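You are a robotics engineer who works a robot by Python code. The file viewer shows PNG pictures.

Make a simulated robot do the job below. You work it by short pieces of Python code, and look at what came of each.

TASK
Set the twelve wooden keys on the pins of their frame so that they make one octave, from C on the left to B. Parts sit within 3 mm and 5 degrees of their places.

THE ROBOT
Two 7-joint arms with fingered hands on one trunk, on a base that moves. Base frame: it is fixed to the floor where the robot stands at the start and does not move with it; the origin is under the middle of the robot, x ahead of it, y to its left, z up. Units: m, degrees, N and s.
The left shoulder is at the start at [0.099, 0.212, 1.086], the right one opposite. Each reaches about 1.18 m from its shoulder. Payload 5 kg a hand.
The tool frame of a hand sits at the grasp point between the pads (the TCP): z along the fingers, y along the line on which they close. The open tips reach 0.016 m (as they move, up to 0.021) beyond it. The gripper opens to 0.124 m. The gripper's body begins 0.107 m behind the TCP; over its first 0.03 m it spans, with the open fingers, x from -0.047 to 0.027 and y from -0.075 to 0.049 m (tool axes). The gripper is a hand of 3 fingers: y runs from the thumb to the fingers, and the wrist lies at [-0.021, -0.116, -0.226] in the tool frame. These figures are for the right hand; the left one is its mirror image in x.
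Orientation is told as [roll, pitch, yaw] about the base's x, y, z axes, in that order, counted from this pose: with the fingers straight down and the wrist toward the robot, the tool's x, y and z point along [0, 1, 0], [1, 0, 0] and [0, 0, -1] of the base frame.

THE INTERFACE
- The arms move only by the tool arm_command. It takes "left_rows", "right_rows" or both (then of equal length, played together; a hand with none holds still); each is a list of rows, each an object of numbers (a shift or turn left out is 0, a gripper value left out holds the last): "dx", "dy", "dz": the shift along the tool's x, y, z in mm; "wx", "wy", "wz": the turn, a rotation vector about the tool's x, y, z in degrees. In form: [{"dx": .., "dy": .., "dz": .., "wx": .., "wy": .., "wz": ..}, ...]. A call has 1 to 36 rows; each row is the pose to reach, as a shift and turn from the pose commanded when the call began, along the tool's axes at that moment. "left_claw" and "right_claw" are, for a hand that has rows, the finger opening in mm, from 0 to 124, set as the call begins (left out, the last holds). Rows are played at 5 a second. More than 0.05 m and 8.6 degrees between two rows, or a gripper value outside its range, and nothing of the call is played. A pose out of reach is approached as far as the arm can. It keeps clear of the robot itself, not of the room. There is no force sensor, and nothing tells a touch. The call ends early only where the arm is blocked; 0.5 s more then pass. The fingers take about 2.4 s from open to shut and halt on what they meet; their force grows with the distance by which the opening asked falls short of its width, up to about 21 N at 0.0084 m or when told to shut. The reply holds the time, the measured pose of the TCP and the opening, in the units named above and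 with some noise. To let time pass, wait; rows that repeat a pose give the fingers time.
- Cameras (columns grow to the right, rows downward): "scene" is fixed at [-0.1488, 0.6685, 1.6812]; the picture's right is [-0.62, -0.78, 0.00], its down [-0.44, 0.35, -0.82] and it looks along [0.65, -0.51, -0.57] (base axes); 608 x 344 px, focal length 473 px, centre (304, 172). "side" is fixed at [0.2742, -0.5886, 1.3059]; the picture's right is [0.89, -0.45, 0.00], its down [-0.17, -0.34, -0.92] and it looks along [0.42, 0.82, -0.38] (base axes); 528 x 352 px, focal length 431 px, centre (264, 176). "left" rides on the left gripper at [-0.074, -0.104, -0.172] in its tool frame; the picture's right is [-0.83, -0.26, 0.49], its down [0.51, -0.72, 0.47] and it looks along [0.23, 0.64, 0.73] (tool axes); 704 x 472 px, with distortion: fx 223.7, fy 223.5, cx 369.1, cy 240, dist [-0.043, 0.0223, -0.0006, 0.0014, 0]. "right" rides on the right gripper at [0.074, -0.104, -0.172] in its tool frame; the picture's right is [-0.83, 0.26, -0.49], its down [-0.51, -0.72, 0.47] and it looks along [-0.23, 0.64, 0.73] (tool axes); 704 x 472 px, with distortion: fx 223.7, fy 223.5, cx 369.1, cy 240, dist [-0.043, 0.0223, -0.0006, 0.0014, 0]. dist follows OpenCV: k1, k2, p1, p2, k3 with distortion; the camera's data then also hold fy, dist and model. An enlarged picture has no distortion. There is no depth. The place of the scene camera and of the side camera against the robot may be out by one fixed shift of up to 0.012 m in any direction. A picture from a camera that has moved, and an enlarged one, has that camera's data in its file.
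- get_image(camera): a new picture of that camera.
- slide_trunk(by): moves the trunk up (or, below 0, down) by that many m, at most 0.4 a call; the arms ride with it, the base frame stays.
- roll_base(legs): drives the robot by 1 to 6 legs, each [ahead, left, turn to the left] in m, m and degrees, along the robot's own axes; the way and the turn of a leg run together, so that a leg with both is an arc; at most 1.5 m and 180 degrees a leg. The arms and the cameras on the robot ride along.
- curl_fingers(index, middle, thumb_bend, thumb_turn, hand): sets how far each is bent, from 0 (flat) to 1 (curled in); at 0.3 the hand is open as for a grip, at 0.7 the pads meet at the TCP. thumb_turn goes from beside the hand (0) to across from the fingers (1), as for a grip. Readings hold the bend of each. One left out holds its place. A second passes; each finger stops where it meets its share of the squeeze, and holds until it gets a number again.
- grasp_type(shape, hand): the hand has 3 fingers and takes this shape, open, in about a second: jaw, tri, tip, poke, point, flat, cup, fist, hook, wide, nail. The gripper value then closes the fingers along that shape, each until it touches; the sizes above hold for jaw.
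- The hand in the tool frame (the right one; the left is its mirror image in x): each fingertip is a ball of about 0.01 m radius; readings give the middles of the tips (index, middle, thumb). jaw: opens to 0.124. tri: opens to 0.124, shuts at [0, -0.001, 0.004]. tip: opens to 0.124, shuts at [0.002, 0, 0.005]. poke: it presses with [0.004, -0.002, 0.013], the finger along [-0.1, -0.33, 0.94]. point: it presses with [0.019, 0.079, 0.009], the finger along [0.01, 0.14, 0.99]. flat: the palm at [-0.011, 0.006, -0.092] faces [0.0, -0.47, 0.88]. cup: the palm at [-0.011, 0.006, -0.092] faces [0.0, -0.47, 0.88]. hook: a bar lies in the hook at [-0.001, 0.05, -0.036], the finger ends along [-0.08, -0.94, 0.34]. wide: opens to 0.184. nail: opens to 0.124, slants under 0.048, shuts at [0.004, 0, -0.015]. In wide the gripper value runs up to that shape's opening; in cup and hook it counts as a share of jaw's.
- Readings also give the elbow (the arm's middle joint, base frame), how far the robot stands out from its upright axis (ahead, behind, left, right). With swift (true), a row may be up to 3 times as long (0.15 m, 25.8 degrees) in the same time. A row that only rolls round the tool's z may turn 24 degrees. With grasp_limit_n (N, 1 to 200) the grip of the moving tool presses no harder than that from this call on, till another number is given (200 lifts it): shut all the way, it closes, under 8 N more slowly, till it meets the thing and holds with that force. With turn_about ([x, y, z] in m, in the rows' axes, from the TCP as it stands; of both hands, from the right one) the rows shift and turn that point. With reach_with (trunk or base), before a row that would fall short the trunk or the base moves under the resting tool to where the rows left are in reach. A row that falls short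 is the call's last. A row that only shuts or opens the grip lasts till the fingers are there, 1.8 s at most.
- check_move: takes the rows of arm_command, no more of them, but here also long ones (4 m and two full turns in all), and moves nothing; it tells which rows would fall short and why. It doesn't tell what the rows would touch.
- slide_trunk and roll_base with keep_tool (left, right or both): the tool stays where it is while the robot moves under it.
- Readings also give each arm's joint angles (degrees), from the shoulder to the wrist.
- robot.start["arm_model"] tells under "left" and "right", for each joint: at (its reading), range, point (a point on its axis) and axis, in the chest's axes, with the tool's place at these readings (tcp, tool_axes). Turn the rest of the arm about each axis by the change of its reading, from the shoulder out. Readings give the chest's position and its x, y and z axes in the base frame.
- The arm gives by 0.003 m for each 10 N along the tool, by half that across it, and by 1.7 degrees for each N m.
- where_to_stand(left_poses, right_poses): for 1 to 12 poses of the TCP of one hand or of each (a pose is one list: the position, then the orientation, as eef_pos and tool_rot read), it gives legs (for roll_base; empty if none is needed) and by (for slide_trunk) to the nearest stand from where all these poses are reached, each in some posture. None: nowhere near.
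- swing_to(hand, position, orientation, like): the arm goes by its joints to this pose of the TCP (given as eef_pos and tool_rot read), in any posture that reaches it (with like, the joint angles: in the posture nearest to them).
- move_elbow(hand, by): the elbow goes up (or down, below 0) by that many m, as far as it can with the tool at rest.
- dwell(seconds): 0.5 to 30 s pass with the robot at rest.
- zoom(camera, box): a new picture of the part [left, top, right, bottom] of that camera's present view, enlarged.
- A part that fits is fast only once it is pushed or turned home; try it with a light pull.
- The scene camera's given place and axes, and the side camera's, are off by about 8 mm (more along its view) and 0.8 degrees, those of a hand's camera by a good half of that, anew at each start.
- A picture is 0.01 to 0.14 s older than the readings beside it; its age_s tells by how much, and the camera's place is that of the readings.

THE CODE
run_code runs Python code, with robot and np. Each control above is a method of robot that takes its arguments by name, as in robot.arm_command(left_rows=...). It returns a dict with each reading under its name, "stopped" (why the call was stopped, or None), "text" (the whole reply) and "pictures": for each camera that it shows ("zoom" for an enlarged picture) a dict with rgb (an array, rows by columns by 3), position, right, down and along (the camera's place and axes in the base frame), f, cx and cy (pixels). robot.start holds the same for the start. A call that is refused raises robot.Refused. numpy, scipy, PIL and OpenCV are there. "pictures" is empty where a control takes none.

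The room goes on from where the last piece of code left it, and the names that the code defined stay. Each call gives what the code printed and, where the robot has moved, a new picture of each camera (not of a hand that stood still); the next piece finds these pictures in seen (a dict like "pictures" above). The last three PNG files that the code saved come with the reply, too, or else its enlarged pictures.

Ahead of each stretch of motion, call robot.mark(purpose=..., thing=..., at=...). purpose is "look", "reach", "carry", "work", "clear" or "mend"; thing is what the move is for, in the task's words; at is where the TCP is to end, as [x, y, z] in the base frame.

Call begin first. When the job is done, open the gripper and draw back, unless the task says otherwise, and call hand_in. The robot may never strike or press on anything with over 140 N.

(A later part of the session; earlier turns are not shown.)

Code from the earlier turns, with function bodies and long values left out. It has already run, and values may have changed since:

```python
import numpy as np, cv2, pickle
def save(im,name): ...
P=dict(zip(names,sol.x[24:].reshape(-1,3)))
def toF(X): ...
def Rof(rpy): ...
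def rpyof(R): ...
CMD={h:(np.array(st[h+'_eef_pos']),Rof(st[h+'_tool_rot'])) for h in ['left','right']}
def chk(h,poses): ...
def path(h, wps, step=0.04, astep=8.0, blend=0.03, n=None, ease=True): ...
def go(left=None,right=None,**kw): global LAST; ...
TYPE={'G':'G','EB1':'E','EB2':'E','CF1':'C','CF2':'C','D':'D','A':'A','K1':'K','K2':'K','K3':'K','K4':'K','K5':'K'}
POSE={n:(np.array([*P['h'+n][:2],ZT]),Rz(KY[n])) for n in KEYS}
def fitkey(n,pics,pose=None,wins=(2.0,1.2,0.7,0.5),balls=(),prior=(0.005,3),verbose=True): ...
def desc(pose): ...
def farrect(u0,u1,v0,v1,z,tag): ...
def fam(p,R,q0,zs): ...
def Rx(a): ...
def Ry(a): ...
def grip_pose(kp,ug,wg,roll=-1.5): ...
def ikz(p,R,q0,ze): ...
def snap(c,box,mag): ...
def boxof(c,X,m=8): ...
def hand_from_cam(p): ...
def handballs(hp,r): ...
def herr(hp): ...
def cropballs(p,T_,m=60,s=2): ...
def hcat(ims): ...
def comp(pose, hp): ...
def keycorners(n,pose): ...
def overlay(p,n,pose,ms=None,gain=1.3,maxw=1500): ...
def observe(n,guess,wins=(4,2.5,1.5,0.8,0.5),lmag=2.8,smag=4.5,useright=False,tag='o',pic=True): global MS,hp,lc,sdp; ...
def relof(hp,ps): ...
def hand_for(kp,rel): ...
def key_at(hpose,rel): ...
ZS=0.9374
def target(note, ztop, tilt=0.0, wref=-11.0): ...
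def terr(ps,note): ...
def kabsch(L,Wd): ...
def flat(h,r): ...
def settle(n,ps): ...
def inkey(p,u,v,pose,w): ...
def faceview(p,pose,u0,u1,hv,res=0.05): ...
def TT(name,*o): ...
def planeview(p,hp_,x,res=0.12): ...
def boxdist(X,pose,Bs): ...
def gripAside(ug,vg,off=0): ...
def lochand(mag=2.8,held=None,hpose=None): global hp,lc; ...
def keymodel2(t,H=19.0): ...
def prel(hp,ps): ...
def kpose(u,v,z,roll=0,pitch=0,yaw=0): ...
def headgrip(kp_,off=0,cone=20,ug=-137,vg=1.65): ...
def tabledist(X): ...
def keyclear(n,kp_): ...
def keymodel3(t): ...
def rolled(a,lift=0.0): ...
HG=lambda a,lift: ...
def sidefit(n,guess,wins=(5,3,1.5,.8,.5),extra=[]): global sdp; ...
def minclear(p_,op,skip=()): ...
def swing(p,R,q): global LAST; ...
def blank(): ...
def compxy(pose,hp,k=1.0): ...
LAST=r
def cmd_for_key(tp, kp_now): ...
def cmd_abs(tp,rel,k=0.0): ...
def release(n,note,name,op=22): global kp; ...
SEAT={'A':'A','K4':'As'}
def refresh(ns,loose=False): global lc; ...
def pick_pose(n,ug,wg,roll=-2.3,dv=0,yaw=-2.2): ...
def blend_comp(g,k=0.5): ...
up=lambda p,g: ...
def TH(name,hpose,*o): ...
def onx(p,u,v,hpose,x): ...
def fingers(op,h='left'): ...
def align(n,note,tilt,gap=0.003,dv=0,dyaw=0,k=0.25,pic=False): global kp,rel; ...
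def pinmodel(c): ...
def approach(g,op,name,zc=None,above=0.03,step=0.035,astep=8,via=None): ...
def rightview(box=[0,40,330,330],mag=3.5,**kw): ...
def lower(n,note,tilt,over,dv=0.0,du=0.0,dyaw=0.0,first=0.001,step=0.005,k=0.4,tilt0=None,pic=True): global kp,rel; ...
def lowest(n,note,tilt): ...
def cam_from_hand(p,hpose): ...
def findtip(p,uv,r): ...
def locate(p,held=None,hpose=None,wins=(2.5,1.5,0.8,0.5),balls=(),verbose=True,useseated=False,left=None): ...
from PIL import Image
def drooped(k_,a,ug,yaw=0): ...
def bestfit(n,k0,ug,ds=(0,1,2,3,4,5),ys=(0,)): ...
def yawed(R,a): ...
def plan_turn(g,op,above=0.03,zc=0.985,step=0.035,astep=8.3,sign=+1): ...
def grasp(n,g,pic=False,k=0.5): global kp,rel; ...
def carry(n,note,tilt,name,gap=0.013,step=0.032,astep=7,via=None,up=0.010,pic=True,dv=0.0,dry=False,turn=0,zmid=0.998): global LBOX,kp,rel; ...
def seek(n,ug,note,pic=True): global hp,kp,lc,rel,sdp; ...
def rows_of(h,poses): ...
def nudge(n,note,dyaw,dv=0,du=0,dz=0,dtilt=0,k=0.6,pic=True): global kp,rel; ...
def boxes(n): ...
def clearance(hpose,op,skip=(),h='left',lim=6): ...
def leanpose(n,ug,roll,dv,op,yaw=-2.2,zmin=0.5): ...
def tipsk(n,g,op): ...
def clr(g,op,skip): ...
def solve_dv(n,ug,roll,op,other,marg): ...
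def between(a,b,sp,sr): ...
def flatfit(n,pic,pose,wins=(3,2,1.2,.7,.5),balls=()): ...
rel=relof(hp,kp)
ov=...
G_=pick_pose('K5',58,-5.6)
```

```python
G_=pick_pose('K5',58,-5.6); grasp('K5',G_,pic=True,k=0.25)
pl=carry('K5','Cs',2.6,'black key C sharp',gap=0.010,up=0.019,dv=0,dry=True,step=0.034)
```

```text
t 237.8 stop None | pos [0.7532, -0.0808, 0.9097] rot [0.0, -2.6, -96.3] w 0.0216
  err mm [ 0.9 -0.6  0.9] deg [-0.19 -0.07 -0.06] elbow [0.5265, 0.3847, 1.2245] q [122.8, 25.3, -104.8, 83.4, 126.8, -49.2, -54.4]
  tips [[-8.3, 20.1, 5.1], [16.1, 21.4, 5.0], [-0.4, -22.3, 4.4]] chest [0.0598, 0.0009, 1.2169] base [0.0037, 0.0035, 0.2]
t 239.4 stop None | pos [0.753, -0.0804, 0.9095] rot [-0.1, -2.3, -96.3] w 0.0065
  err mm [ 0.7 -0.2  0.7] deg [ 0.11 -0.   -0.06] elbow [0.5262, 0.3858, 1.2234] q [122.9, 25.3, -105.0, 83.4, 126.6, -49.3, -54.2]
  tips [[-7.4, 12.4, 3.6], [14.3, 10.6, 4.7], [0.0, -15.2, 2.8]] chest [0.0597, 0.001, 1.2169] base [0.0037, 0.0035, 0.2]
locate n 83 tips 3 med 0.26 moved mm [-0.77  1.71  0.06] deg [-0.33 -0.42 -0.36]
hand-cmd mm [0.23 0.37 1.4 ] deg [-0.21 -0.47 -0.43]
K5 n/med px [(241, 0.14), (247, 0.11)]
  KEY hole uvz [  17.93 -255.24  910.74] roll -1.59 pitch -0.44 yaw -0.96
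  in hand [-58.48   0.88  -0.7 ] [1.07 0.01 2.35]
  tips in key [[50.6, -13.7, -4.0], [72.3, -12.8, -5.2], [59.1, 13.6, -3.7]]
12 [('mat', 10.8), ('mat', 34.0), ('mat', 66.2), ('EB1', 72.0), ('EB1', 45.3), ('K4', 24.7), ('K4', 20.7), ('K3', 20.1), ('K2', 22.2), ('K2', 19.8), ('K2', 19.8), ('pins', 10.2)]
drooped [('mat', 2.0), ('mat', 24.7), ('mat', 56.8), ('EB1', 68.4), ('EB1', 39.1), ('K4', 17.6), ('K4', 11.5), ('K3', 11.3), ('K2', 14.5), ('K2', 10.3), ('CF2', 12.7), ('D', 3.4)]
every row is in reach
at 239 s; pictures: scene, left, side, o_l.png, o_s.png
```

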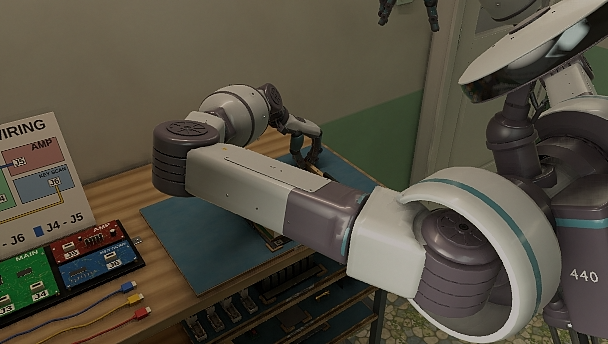

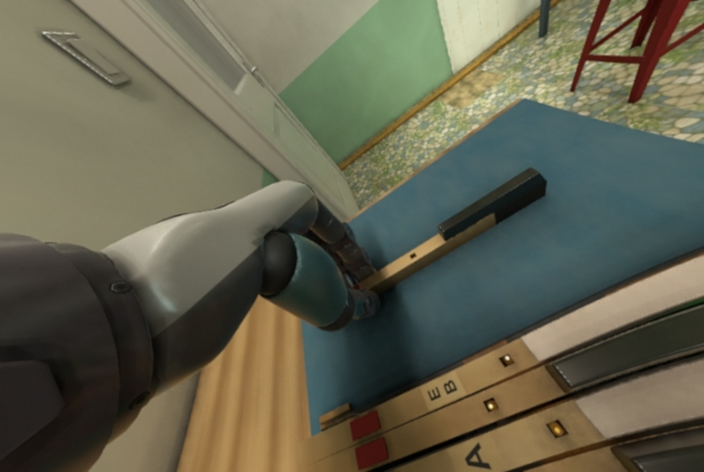

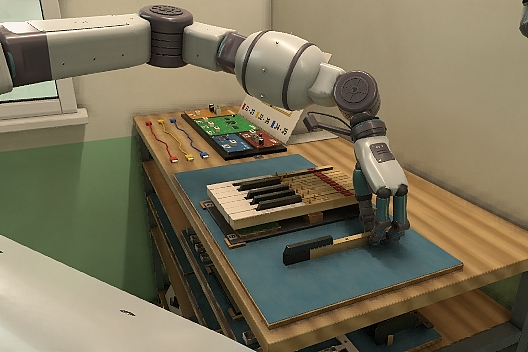

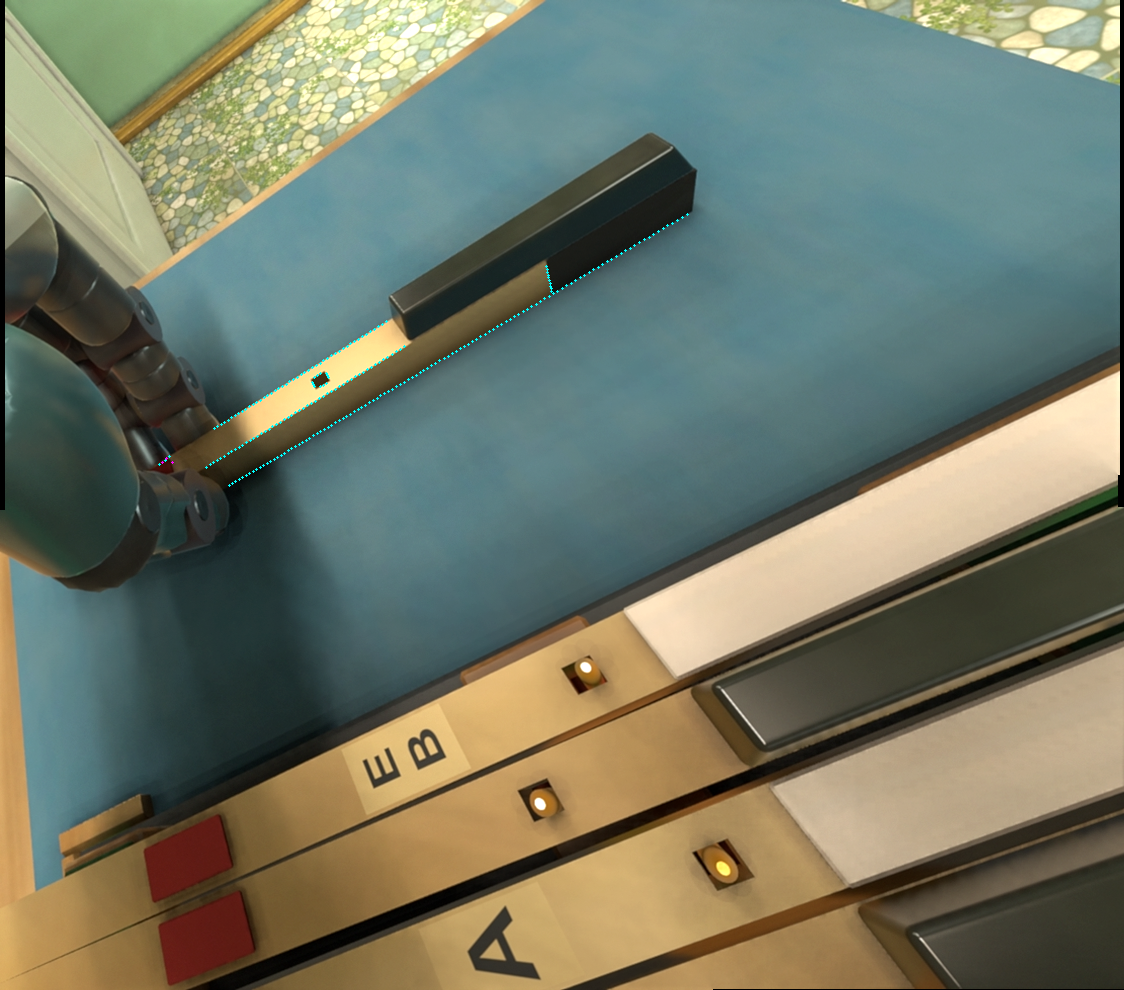

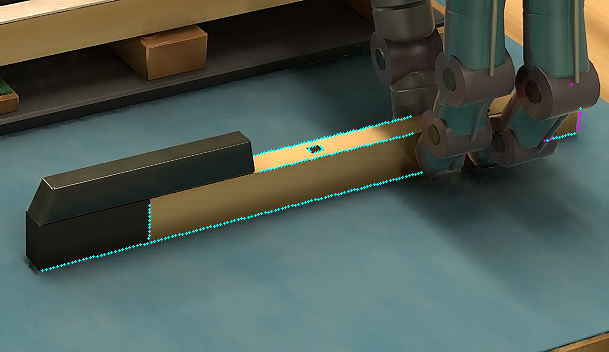

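```python
carry('K5','Cs',2.4,'black key C sharp',gap=0.010,up=0.020,dv=0,step=0.034)
```

```text
12 [('mat', 10.8), ('mat', 34.1), ('mat', 66.6), ('EB1', 72.7), ('EB1', 46.1), ('K4', 25.7), ('K4', 21.9), ('K3', 21.4), ('K2', 23.1), ('K2', 21.2), ('K2', 20.1), ('pins', 10.2)]
drooped [('mat', 2.0), ('mat', 24.9), ('mat', 57.2), ('EB1', 69.0), ('EB1', 39.9), ('K4', 18.4), ('K4', 12.7), ('K3', 12.6), ('K2', 15.1), ('K2', 11.8), ('D', 13.1), ('D', 3.7)]
every row is in reach
t 242.9 stop None | pos [0.7664, 0.1615, 0.9778] rot [2.3, -1.0, -95.6] w 0.0066
  err mm [0.2 0.1 0.2] deg [0.1  0.1  0.05] elbow [0.4328, 0.5338, 1.2541] q [126.9, 46.3, -103.1, 87.2, 129.4, -62.0, -66.9]
  tips [[-8.5, 11.9, 5.2], [16.4, 11.2, 3.7], [0.1, -14.6, 3.2]] chest [0.0598, -0.0008, 1.2236] base [0.0037, 0.0035, 0.2]
0 0 460 hole uvz [ 17.03 -14.16 974.88] roll -0.06 pitch -4.08 yaw 0.50
1 0 459 hole uvz [ 17.04 -14.16 974.88] roll -0.06 pitch -4.08 yaw 0.50
2 0 459 hole uvz [ 17.03 -14.16 974.88] roll -0.06 pitch -4.08 yaw 0.50
3 0 459 hole uvz [ 17.03 -14.16 974.88] roll -0.06 pitch -4.08 yaw 0.50
4 0 459 hole uvz [ 17.03 -14.16 974.88] roll -0.05 pitch -4.08 yaw 0.50
locate n 294 tips 10 med 0.18 moved mm [ 0.21 -0.34 -0.42] deg [0.01 0.09 0.05]
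hand-cmd mm [-0.17  0.43 -0.26] deg [0.22 0.13 0.07]
K5 n/med px [(227, 0.1), (266, 0.06)]
  KEY hole uvz [ 17.01 -14.17 974.88] roll -0.04 pitch -4.08 yaw 0.50
  in hand [-58.72   0.69   0.13] [ 0.96 -1.87  2.67]
  tips in key [[49.5, -13.6, -6.5], [74.4, -14.1, -5.8], [59.3, 12.4, -5.2]]
  hole bottom-pin [0.41 0.26 9.32] hole top-pin [-0.94  0.26 28.27] front slot-pin [ 0.66 -0.59 23.27] over seat 37.48
at 243 s; pictures: scene, left, side, o_l.png, o_s.png
```

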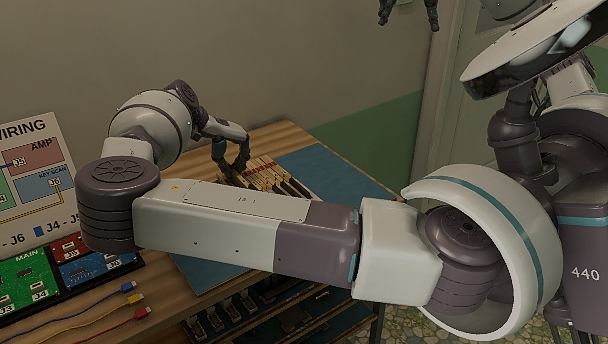

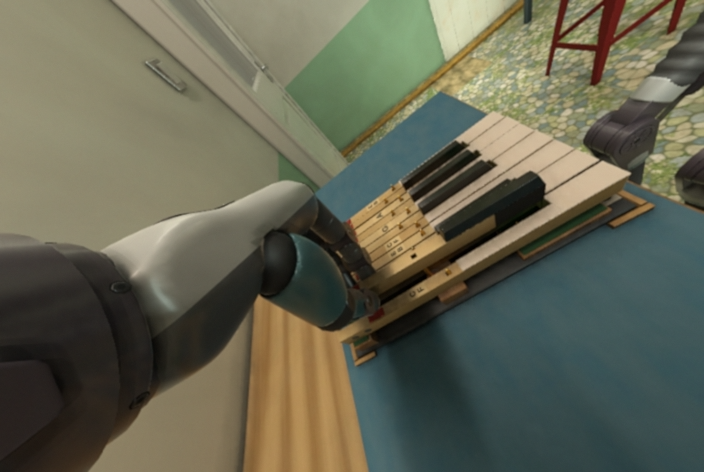

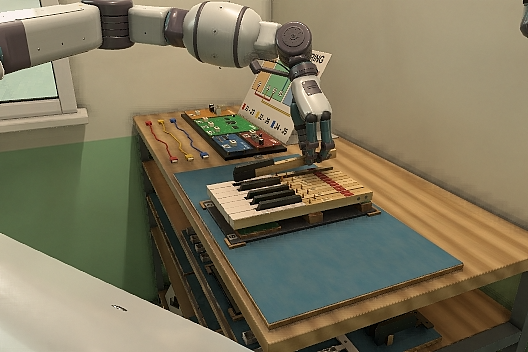

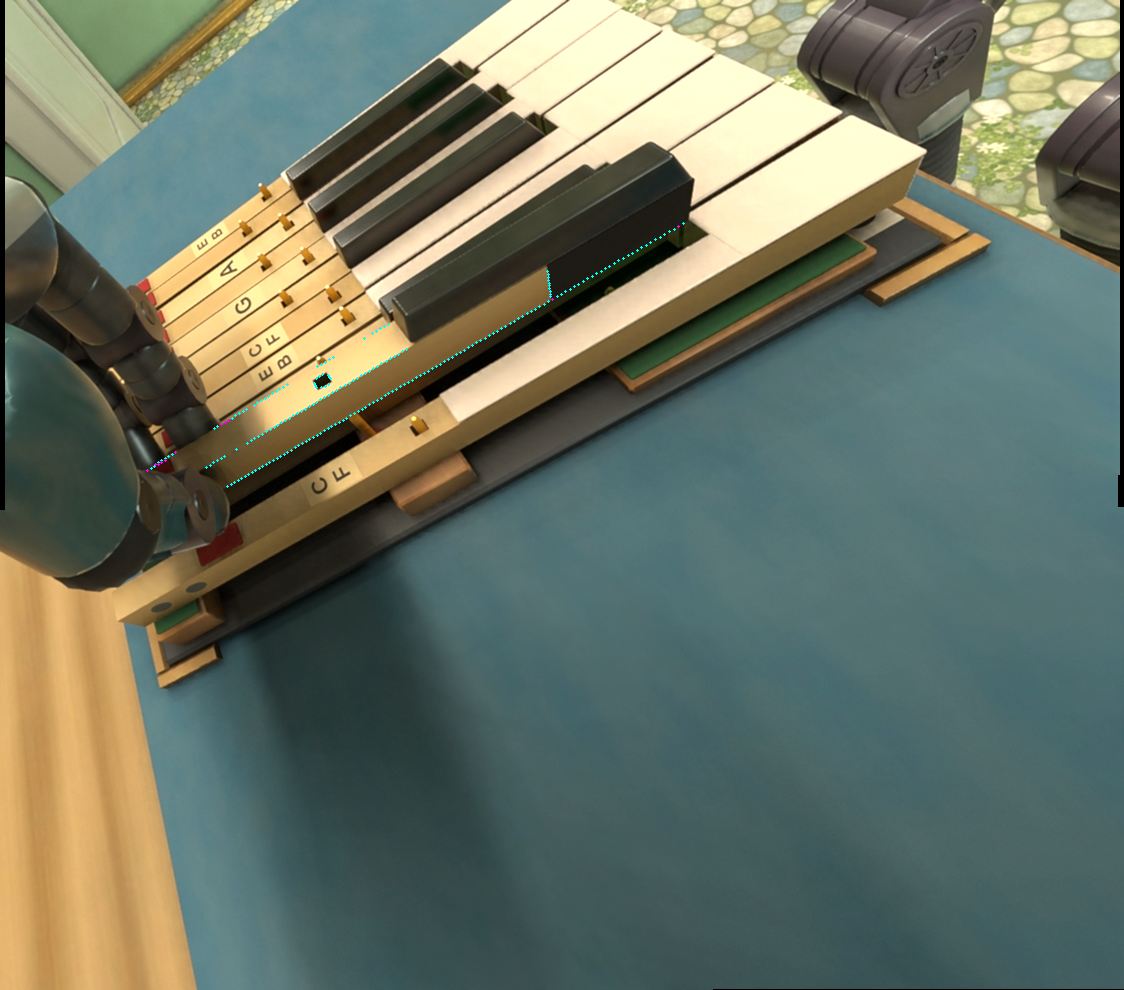

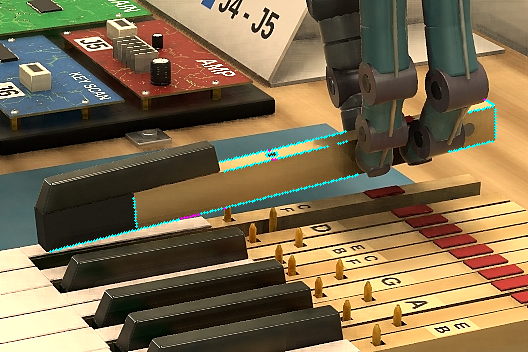

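```python
align('K5','Cs',4.1,dv=0,dyaw=0,k=0.3); ov=lowest('K5','Cs',6.0)
```

```text
t 244.0 stop None | pos [0.7662, 0.16, 0.972] rot [2.4, -1.0, -96.1] w 0.0066
  err mm [ 0.4 -0.8  0.7] deg [-0.01 -0.11 -0.05] elbow [0.4289, 0.5295, 1.249] q [126.3, 46.1, -102.9, 87.0, 129.2, -62.0, -67.5]
  tips [[-8.5, 11.9, 5.2], [16.4, 11.2, 3.7], [0.1, -14.6, 3.2]] chest [0.0599, -0.0008, 1.2236] base [0.0037, 0.0035, 0.2]
locate n 297 tips 10 med 0.2 moved mm [ 0.29 -0.9   0.18] deg [0.21 0.14 0.09]
hand-cmd mm [0.36 0.01 0.39] deg [ 0.12 -0.03 -0.01]
K5 n/med px [(239, 0.09), (258, 0.1)]
  KEY hole uvz [ 17.33 -14.76 969.09] roll -0.01 pitch -4.16 yaw -0.01
  in hand [-58.64   0.75   0.28] [ 0.97 -1.89  2.64]
  tips in key [[49.4, -13.6, -6.3], [74.3, -14.0, -5.6], [59.3, 12.5, -5.1]]
  hole bottom-pin [ 0.75 -0.34  3.52] hole top-pin [-0.63 -0.34 22.47] front slot-pin [ 1.   -0.33 17.35] over seat 31.69
lowest 14.75 front pin engaged 2.8
at 244 s; pictures: scene, left, side, x.png
```

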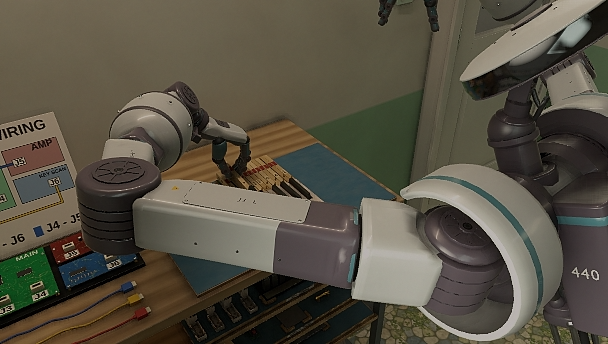

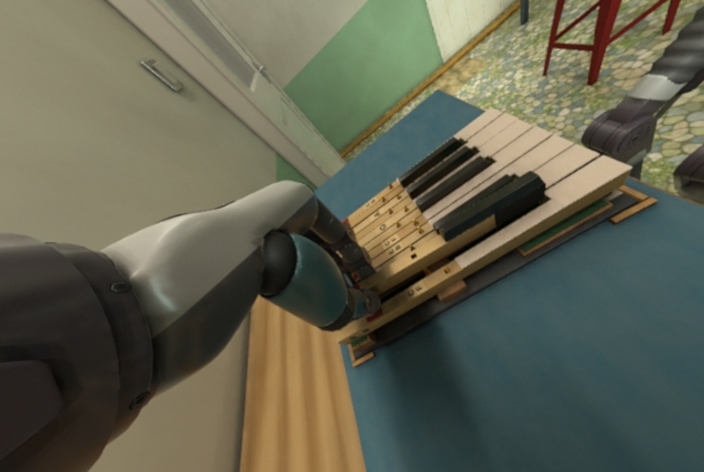

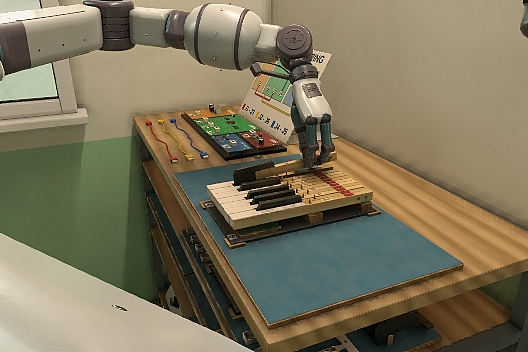

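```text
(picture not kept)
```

```python
ov=lowest('K5','Cs',6.5)
lower('K5','Cs',6.5,ov+0.1,dv=0.05,du=0.0,tilt0=4.15,k=0.4,first=0.0008)
```

```text
lowest 14.25 front pin engaged 4.2
t 245.6 stop None | pos [0.7667, 0.1607, 0.9563] rot [4.3, -1.0, -96.0] w 0.0066
  err mm [ 1.5 -0.4 -0.3] deg [-0.09  0.33  0.02] elbow [0.4301, 0.5376, 1.2421] q [125.1, 47.0, -102.7, 88.6, 127.5, -59.5, -68.1]
  tips [[-8.5, 11.9, 5.2], [16.4, 11.2, 3.7], [0.1, -14.6, 3.2]] chest [0.0598, -0.0007, 1.2236] base [0.0037, 0.0035, 0.2]
locate n 297 tips 11 med 0.25 moved mm [ 0.55 -0.26  0.23] deg [0.08 0.23 0.05]
hand-cmd mm [-0.09 -0.19  0.85] deg [ 0.04  0.29 -0.01]
K5 n/med px [(166, 0.11), (164, 0.09)]
  KEY hole uvz [ 16.32 -14.78 952.73] roll -0.19 pitch -6.10 yaw -0.07
  in hand [-58.62   0.77   0.32] [ 0.87 -1.82  2.53]
  tips in key [[49.4, -13.4, -6.2], [74.3, -13.8, -5.5], [59.2, 12.7, -5.0]]
  hole bottom-pin [  0.39  -0.42 -12.78] hole top-pin [-1.63 -0.35  6.11] front slot-pin [ 0.94 -0.29 -2.26] over seat 15.33
  finger clearance {'K2': [3.9, 5.9, 27.7], 'CF2': [16.6, 18.8, 1.6], 'D': [0.9, 1.3, 15.1]}
at 246 s; pictures: scene, left, side, o_l.png, o_s.png
```

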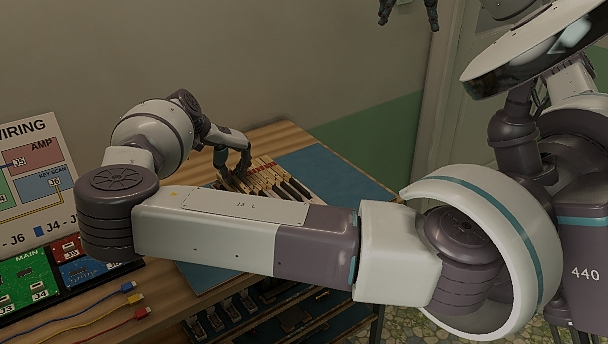

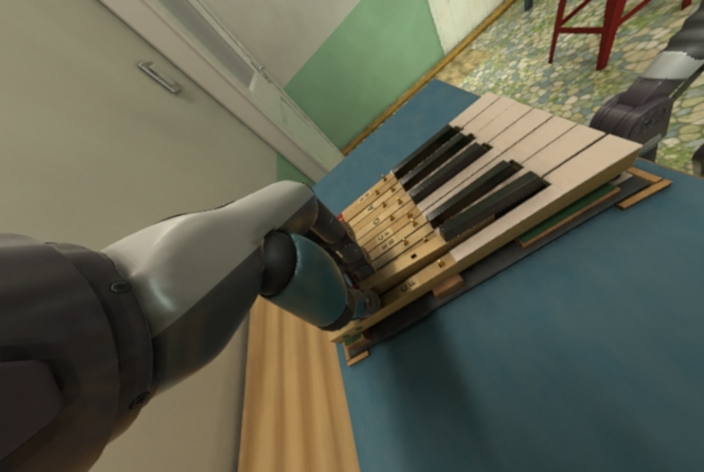

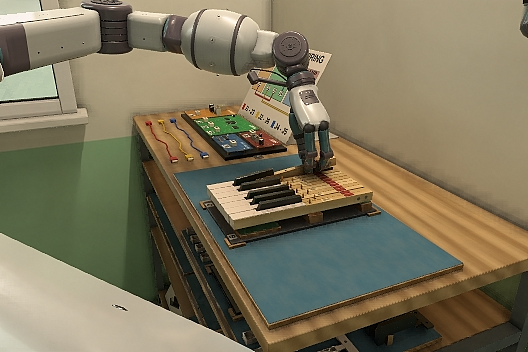

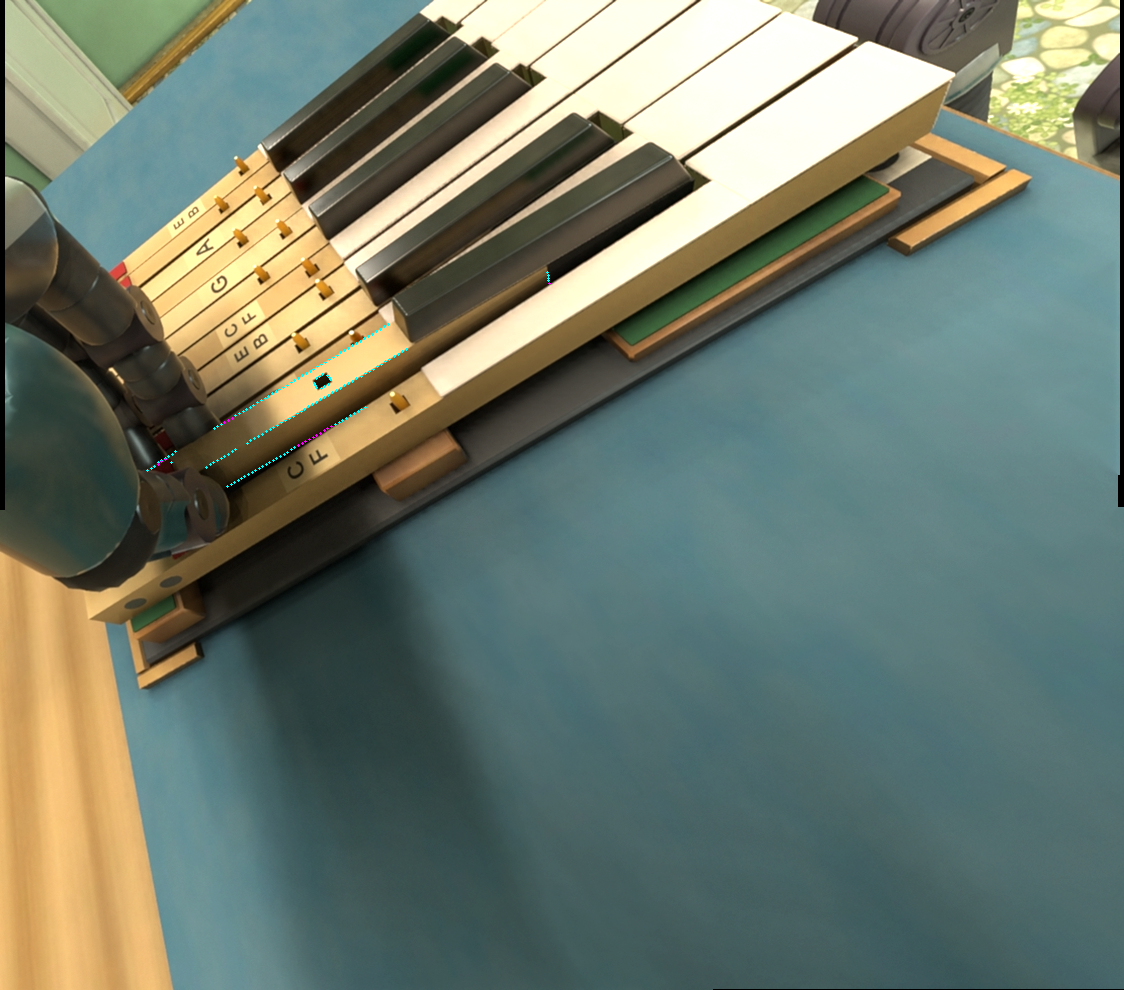

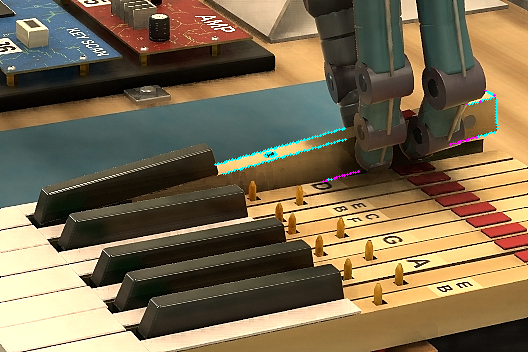

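```python
release('K5','Cs','black key C sharp'); SEAT['K5']='Cs'
```

```text
t 247.0 stop None | pos [0.7667, 0.1607, 0.9564] rot [4.3, -1.0, -96.0] w 0.0225
  err mm [ 1.5 -0.4 -0.2] deg [-0.09  0.33  0.02] elbow [0.4301, 0.5376, 1.2421] q [125.1, 47.0, -102.6, 88.5, 127.5, -59.5, -68.1]
  tips [[-8.8, 21.1, 5.1], [16.2, 20.1, 3.8], [0.3, -21.8, 3.4]] chest [0.0598, -0.0008, 1.2236] base [0.0037, 0.0035, 0.2]
locate n 323 tips 12 med 0.2 moved mm [ 0.67 -0.38  0.22] deg [0.09 0.24 0.03]
hand-cmd mm [-0.05 -0.26  0.76] deg [ 0.05  0.35 -0.01]
K5 n/med px [(130, 0.18), (132, 0.15)]
  KEY hole uvz [ 18.44 -14.57 937.72] roll -1.31 pitch -0.00 yaw -0.23
  in hand [-57.68   0.16  15.4 ] [-0.25  4.21  2.48]
  tips in key [[47.0, -23.1, 13.7], [71.9, -23.2, 16.8], [57.8, 19.4, 16.4]]
  hole bottom-pin [  0.48  -0.57 -27.9 ] hole top-pin [ 0.48 -0.14 -8.9 ] front slot-pin [ 0.48 -0.19 -6.96] over seat 0.32
at 247 s; pictures: scene, left, side, o_l.png, o_s.png
```

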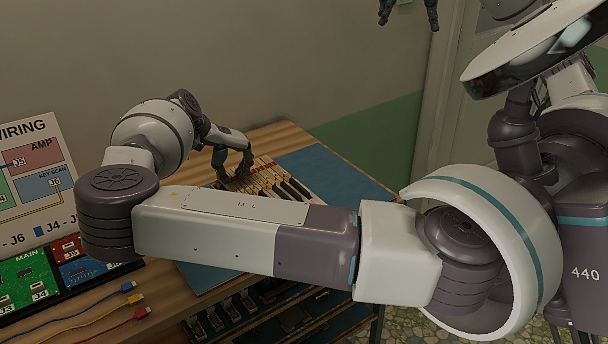

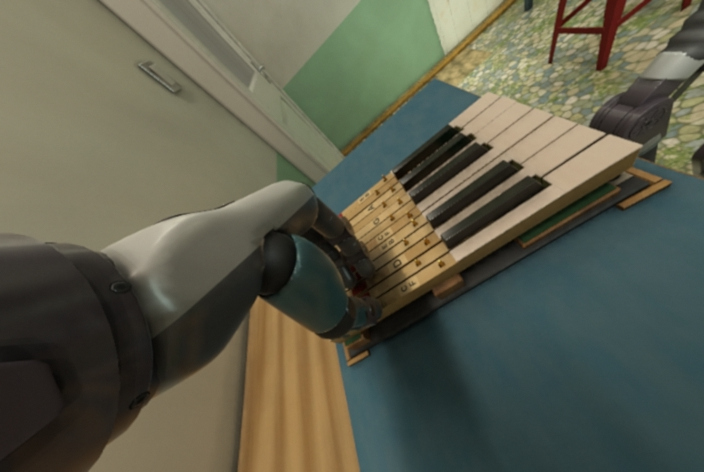

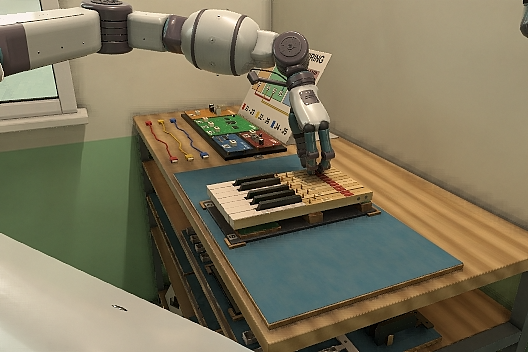

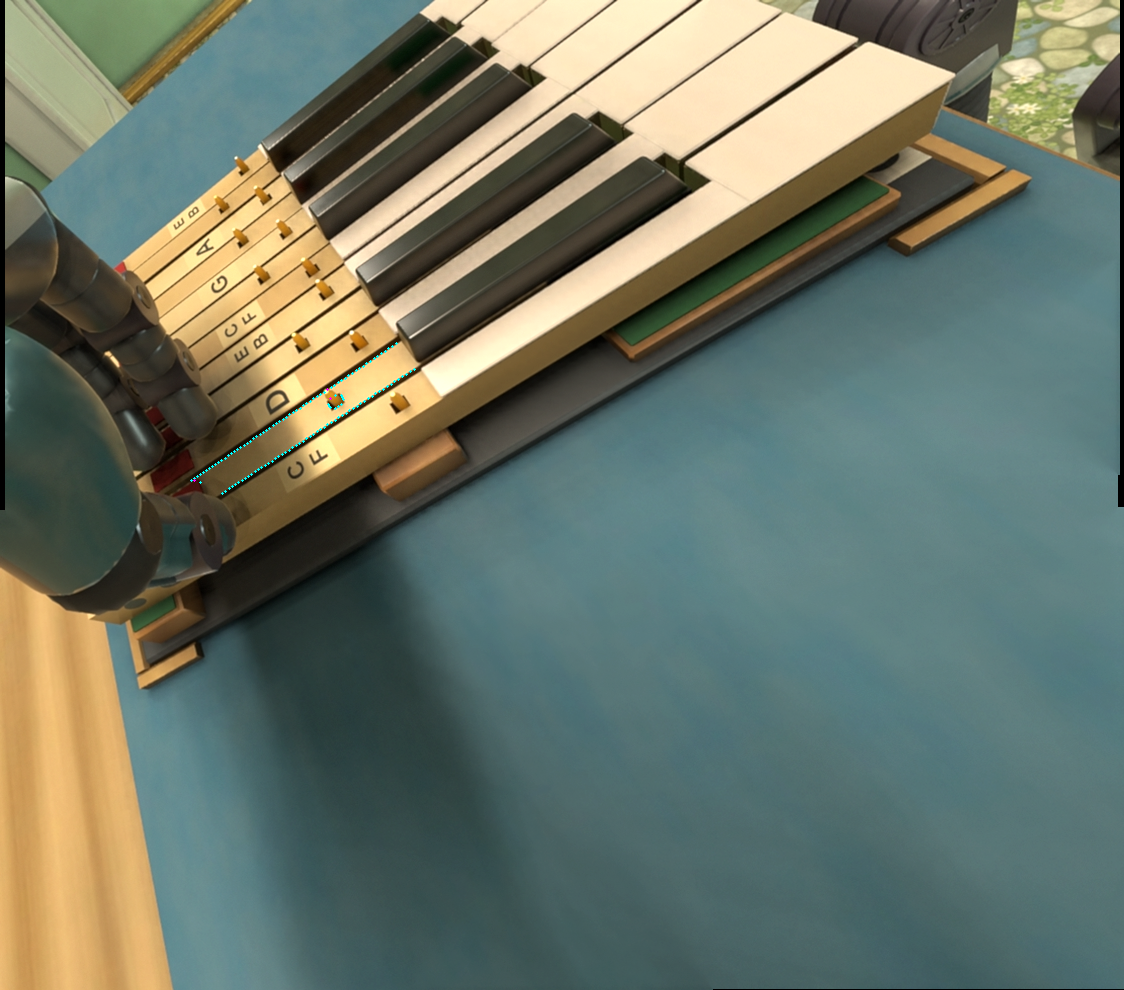

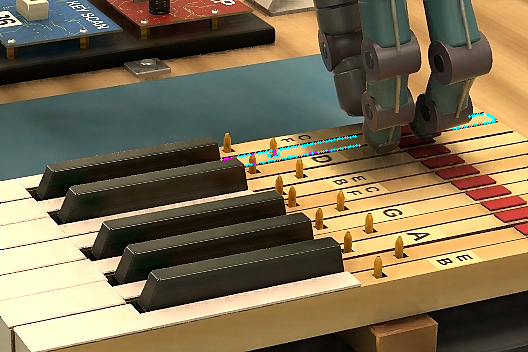

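```python
c0=CMD['left']; Rend=Rof([0,-2,-93]) if callable(globals().get('Rof')) else c0[1]
m=(c0[0]+[0,0,0.035],c0[1]); e=(np.array([0.74,0.215,1.085]),Rend); print(rpyof(Rend))
print(chk('left',[m,e])['text'].split('\n')[0])
robot.mark(purpose='clear',thing='the twelve keys',at=e[0].round(4).tolist())
go(left=path('left',[m],step=0.02))
lc1=locate(snap('left',[260,60,704,472],2.8),balls=handballs(CMD['left'],LAST)); hp1=hand_from_cam(lc1); bl1=handballs(hp1,LAST)
go(left=path('left',[e],step=0.03),left_claw=100)
X=np.vstack([keycorners(n,POSE[n]) for n in SEAT]); s_=snap('side',boxof('side',X,8),5); save(s_['rgb'],'f_side.png'); save(lc1['rgb'],'f_left.png')
notes=['C','Cs','D','Ds','E','F','Fs','G','Gs','A','As','B']; inv={v:k for k,v in SEAT.items()}
for nt in notes:
    n=inv[nt]; ps,_,es=fitkey(n,[s_,lc1],wins=(1.2,.8,.6,.5),balls=bl1,prior=(0.001,0.7),verbose=False)
    d=toF(ps[0])-toF(P['b'+nt]); print(nt.ljust(2),TYPE[n],'off pin',d[:2].round(1),desc(ps),[(len(x),round(float(np.median(np.abs(x))),2)) for x in es if len(x)])
```

```text
[  0.  -2. -93.]
every row is in reach
t 247.9 stop None | pos [0.7648, 0.1602, 0.992] rot [4.6, -1.1, -96.0] w 0.0234
  err mm [-0.4 -0.9  0.4] deg [-0.22  0.04  0.03] elbow [0.4272, 0.5395, 1.2581] q [129.4, 47.2, -103.7, 89.0, 129.4, -60.9, -67.1]
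  tips [[-8.8, 21.1, 5.1], [14.8, 21.3, 4.1], [0.3, -21.8, 3.4]] chest [0.0603, 0.0001, 1.2183] base [0.0036, 0.0035, 0.2]
locate n 326 tips 12 med 0.22 moved mm [ 0.2   0.07 -0.41] deg [-0.06  0.06  0.  ]
t 249.4 stop None | pos [0.7407, 0.2147, 1.0865] rot [0.3, -2.1, -93.2] w 0.0988
  err mm [ 0.7 -0.3  1.5] deg [-0.12 -0.29 -0.19] elbow [0.3863, 0.5681, 1.2945] q [136.2, 52.1, -102.7, 89.0, 134.3, -70.6, -63.2]
  tips [[-9.5, 58.7, 4.8], [14.7, 59.8, 5.3], [0.3, -61.2, 3.4]] chest [0.0611, -0.0006, 1.2198] base [0.0036, 0.0035, 0.2]
C  C off pin [ 0.6 -0.4] hole uvz [  0.59  -0.36 937.79] roll 0.73 pitch 0.00 yaw -0.22 [(290, 0.2), (480, 0.26)]
Cs K off pin [ 0.5 -0.1] hole uvz [ 18.48 -14.5  937.71] roll -0.86 pitch -0.03 yaw -0.22 [(242, 0.13), (151, 0.32)]
D  D off pin [ 0.7 -0.3] hole uvz [  0.64 -28.93 937.73] roll -0.56 pitch -0.00 yaw 0.02 [(283, 0.08), (271, 0.32)]
Ds K off pin [ 0.7 -0.2] hole uvz [ 18.69 -42.96 937.69] roll -0.80 pitch -0.05 yaw -0.14 [(249, 0.13), (198, 0.28)]
E  E off pin [0.5 0.2] hole uvz [  0.54 -57.01 937.73] roll -0.75 pitch 0.02 yaw 0.11 [(336, 0.13), (293, 0.08)]
F  C off pin [ 0.2 -0.6] hole uvz [  0.2  -71.26 937.46] roll 2.41 pitch 0.07 yaw 0.21 [(285, 0.32), (237, 0.19)]
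Fs K off pin [ 0.9 -0.2] hole uvz [ 18.85 -84.28 937.66] roll -0.37 pitch -0.02 yaw -0.10 [(241, 0.21), (119, 0.19)]
G  G off pin [ 0.6 -0.2] hole uvz [  0.62 -97.83 937.69] roll -0.51 pitch -0.06 yaw 0.08 [(282, 0.21), (231, 0.43)]
Gs K off pin [0.9 0.7] hole uvz [  18.87 -110.35  937.77] roll 2.71 pitch -0.01 yaw 0.18 [(242, 0.23), (119, 0.33)]
A  A off pin [-0.2  0.4] hole uvz [  -0.25 -124.12  937.7 ] roll -0.11 pitch -0.03 yaw 0.01 [(286, 0.07), (228, 0.09)]
As K off pin [ 1.1 -0.4] hole uvz [  19.09 -138.42  937.37] roll 2.73 pitch -0.03 yaw -0.40 [(244, 0.22), (127, 0.2)]
B  E off pin [ 1.  -0.2] hole uvz [   0.97 -151.6   937.71] roll -0.21 pitch -0.01 yaw -0.08 [(552, 0.11), (239, 0.16)]
at 249 s; pictures: scene, left, side, f_side.png, f_left.png
```

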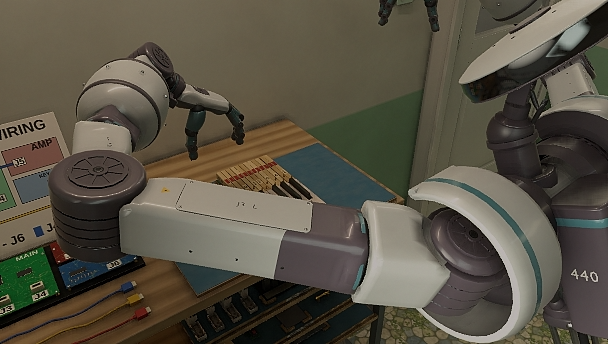

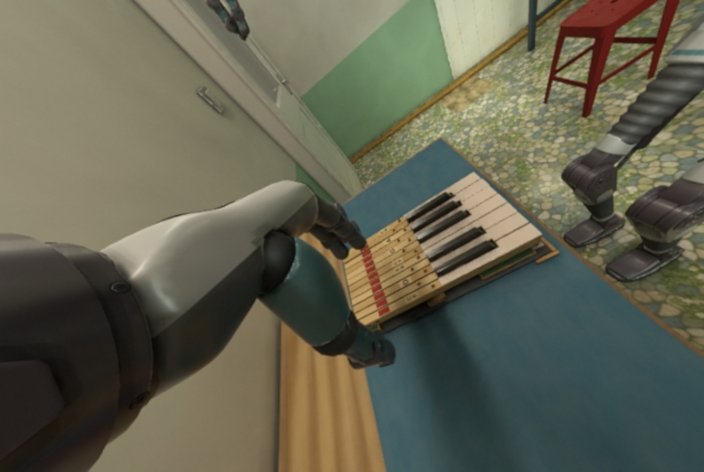

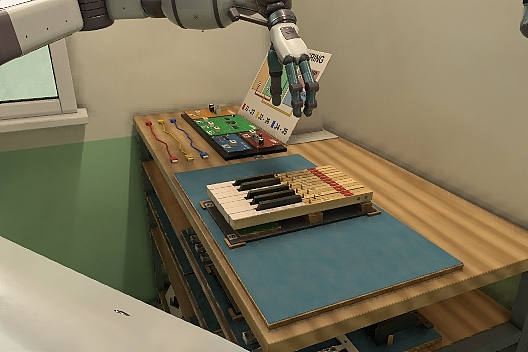

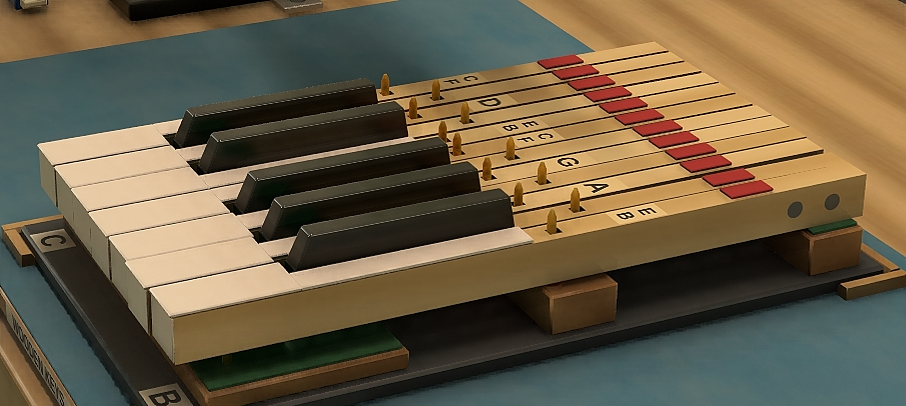

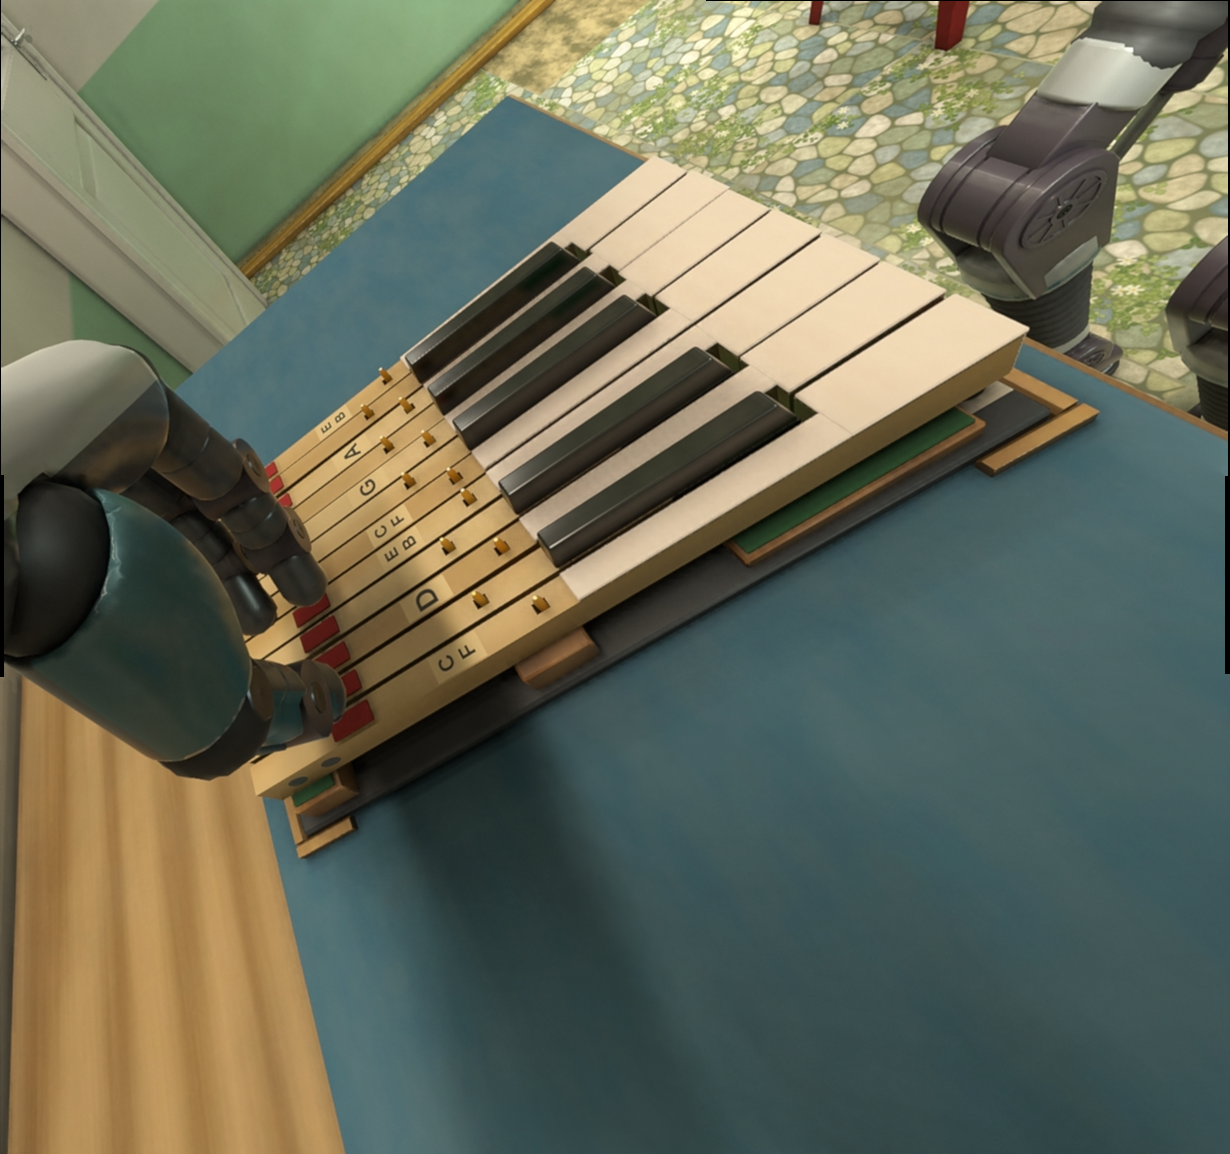

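```python
z=snap('left',[330,150,570,340],5); save(z['rgb'],'f_top.png')
a=robot.start['pictures']['side']['rgb']; b=robot.get_image(camera='side')['pictures']['side']['rgb']
crop=lambda x:np.array(Image.fromarray(np.asarray(x,np.uint8)[40:200,120:360]).resize((720,480),Image.BICUBIC))
save(np.hstack([crop(a),crop(b)]),'cmp.png')
```

```text
at 249 s; pictures: f_top.png, cmp.png
```

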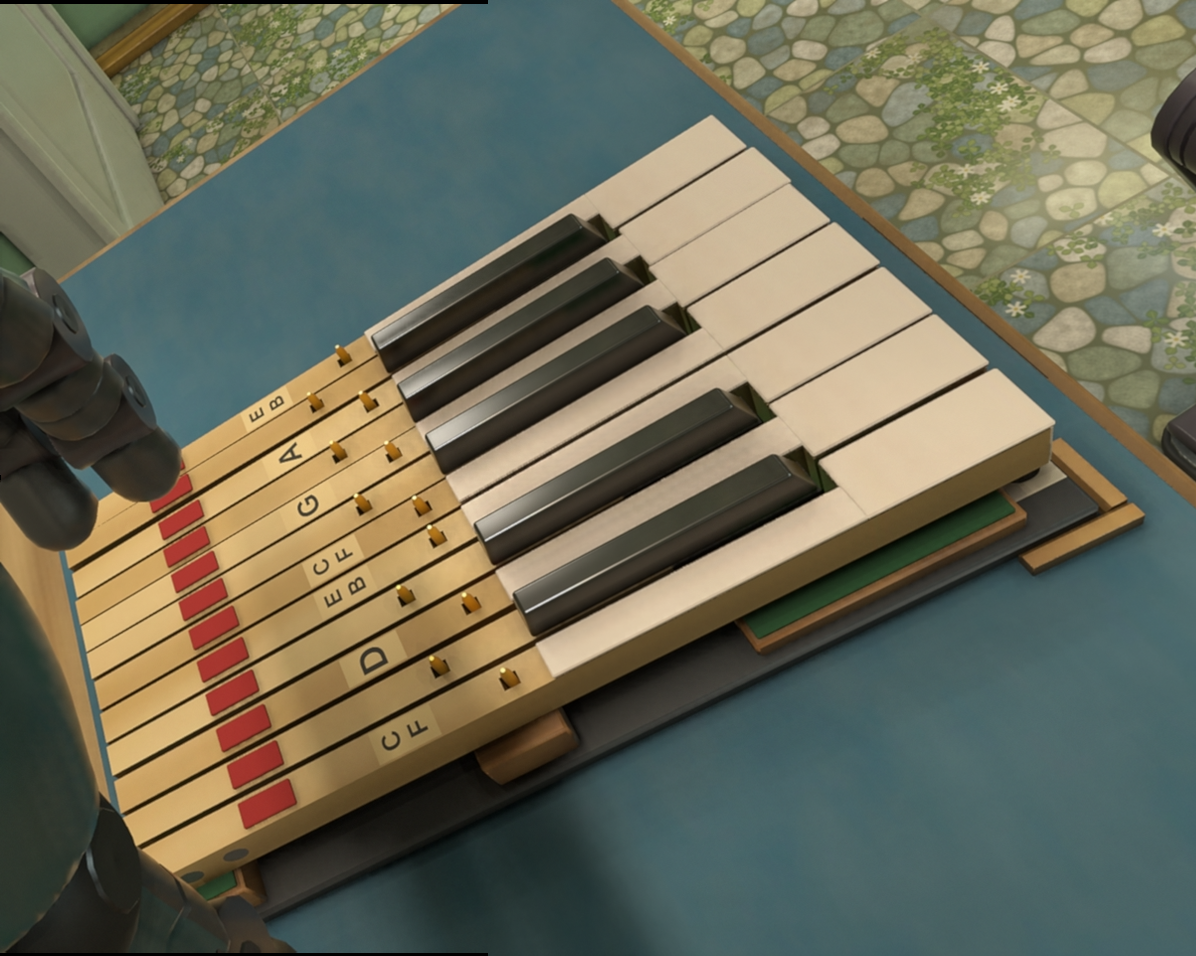

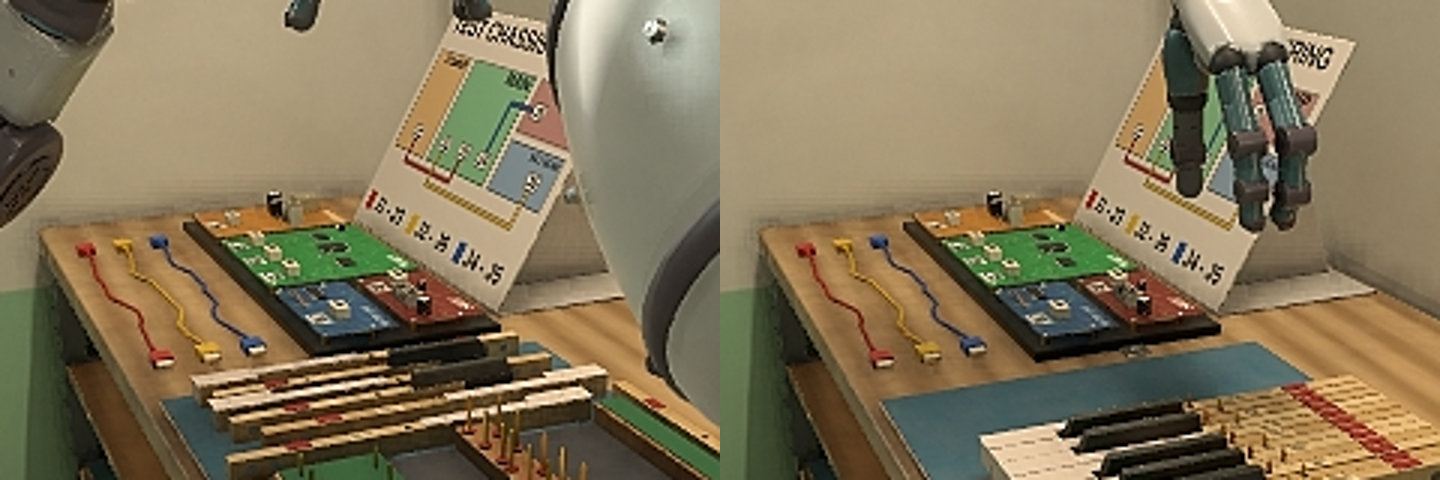

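Request:
hand_in()

```text
Handed in.
```

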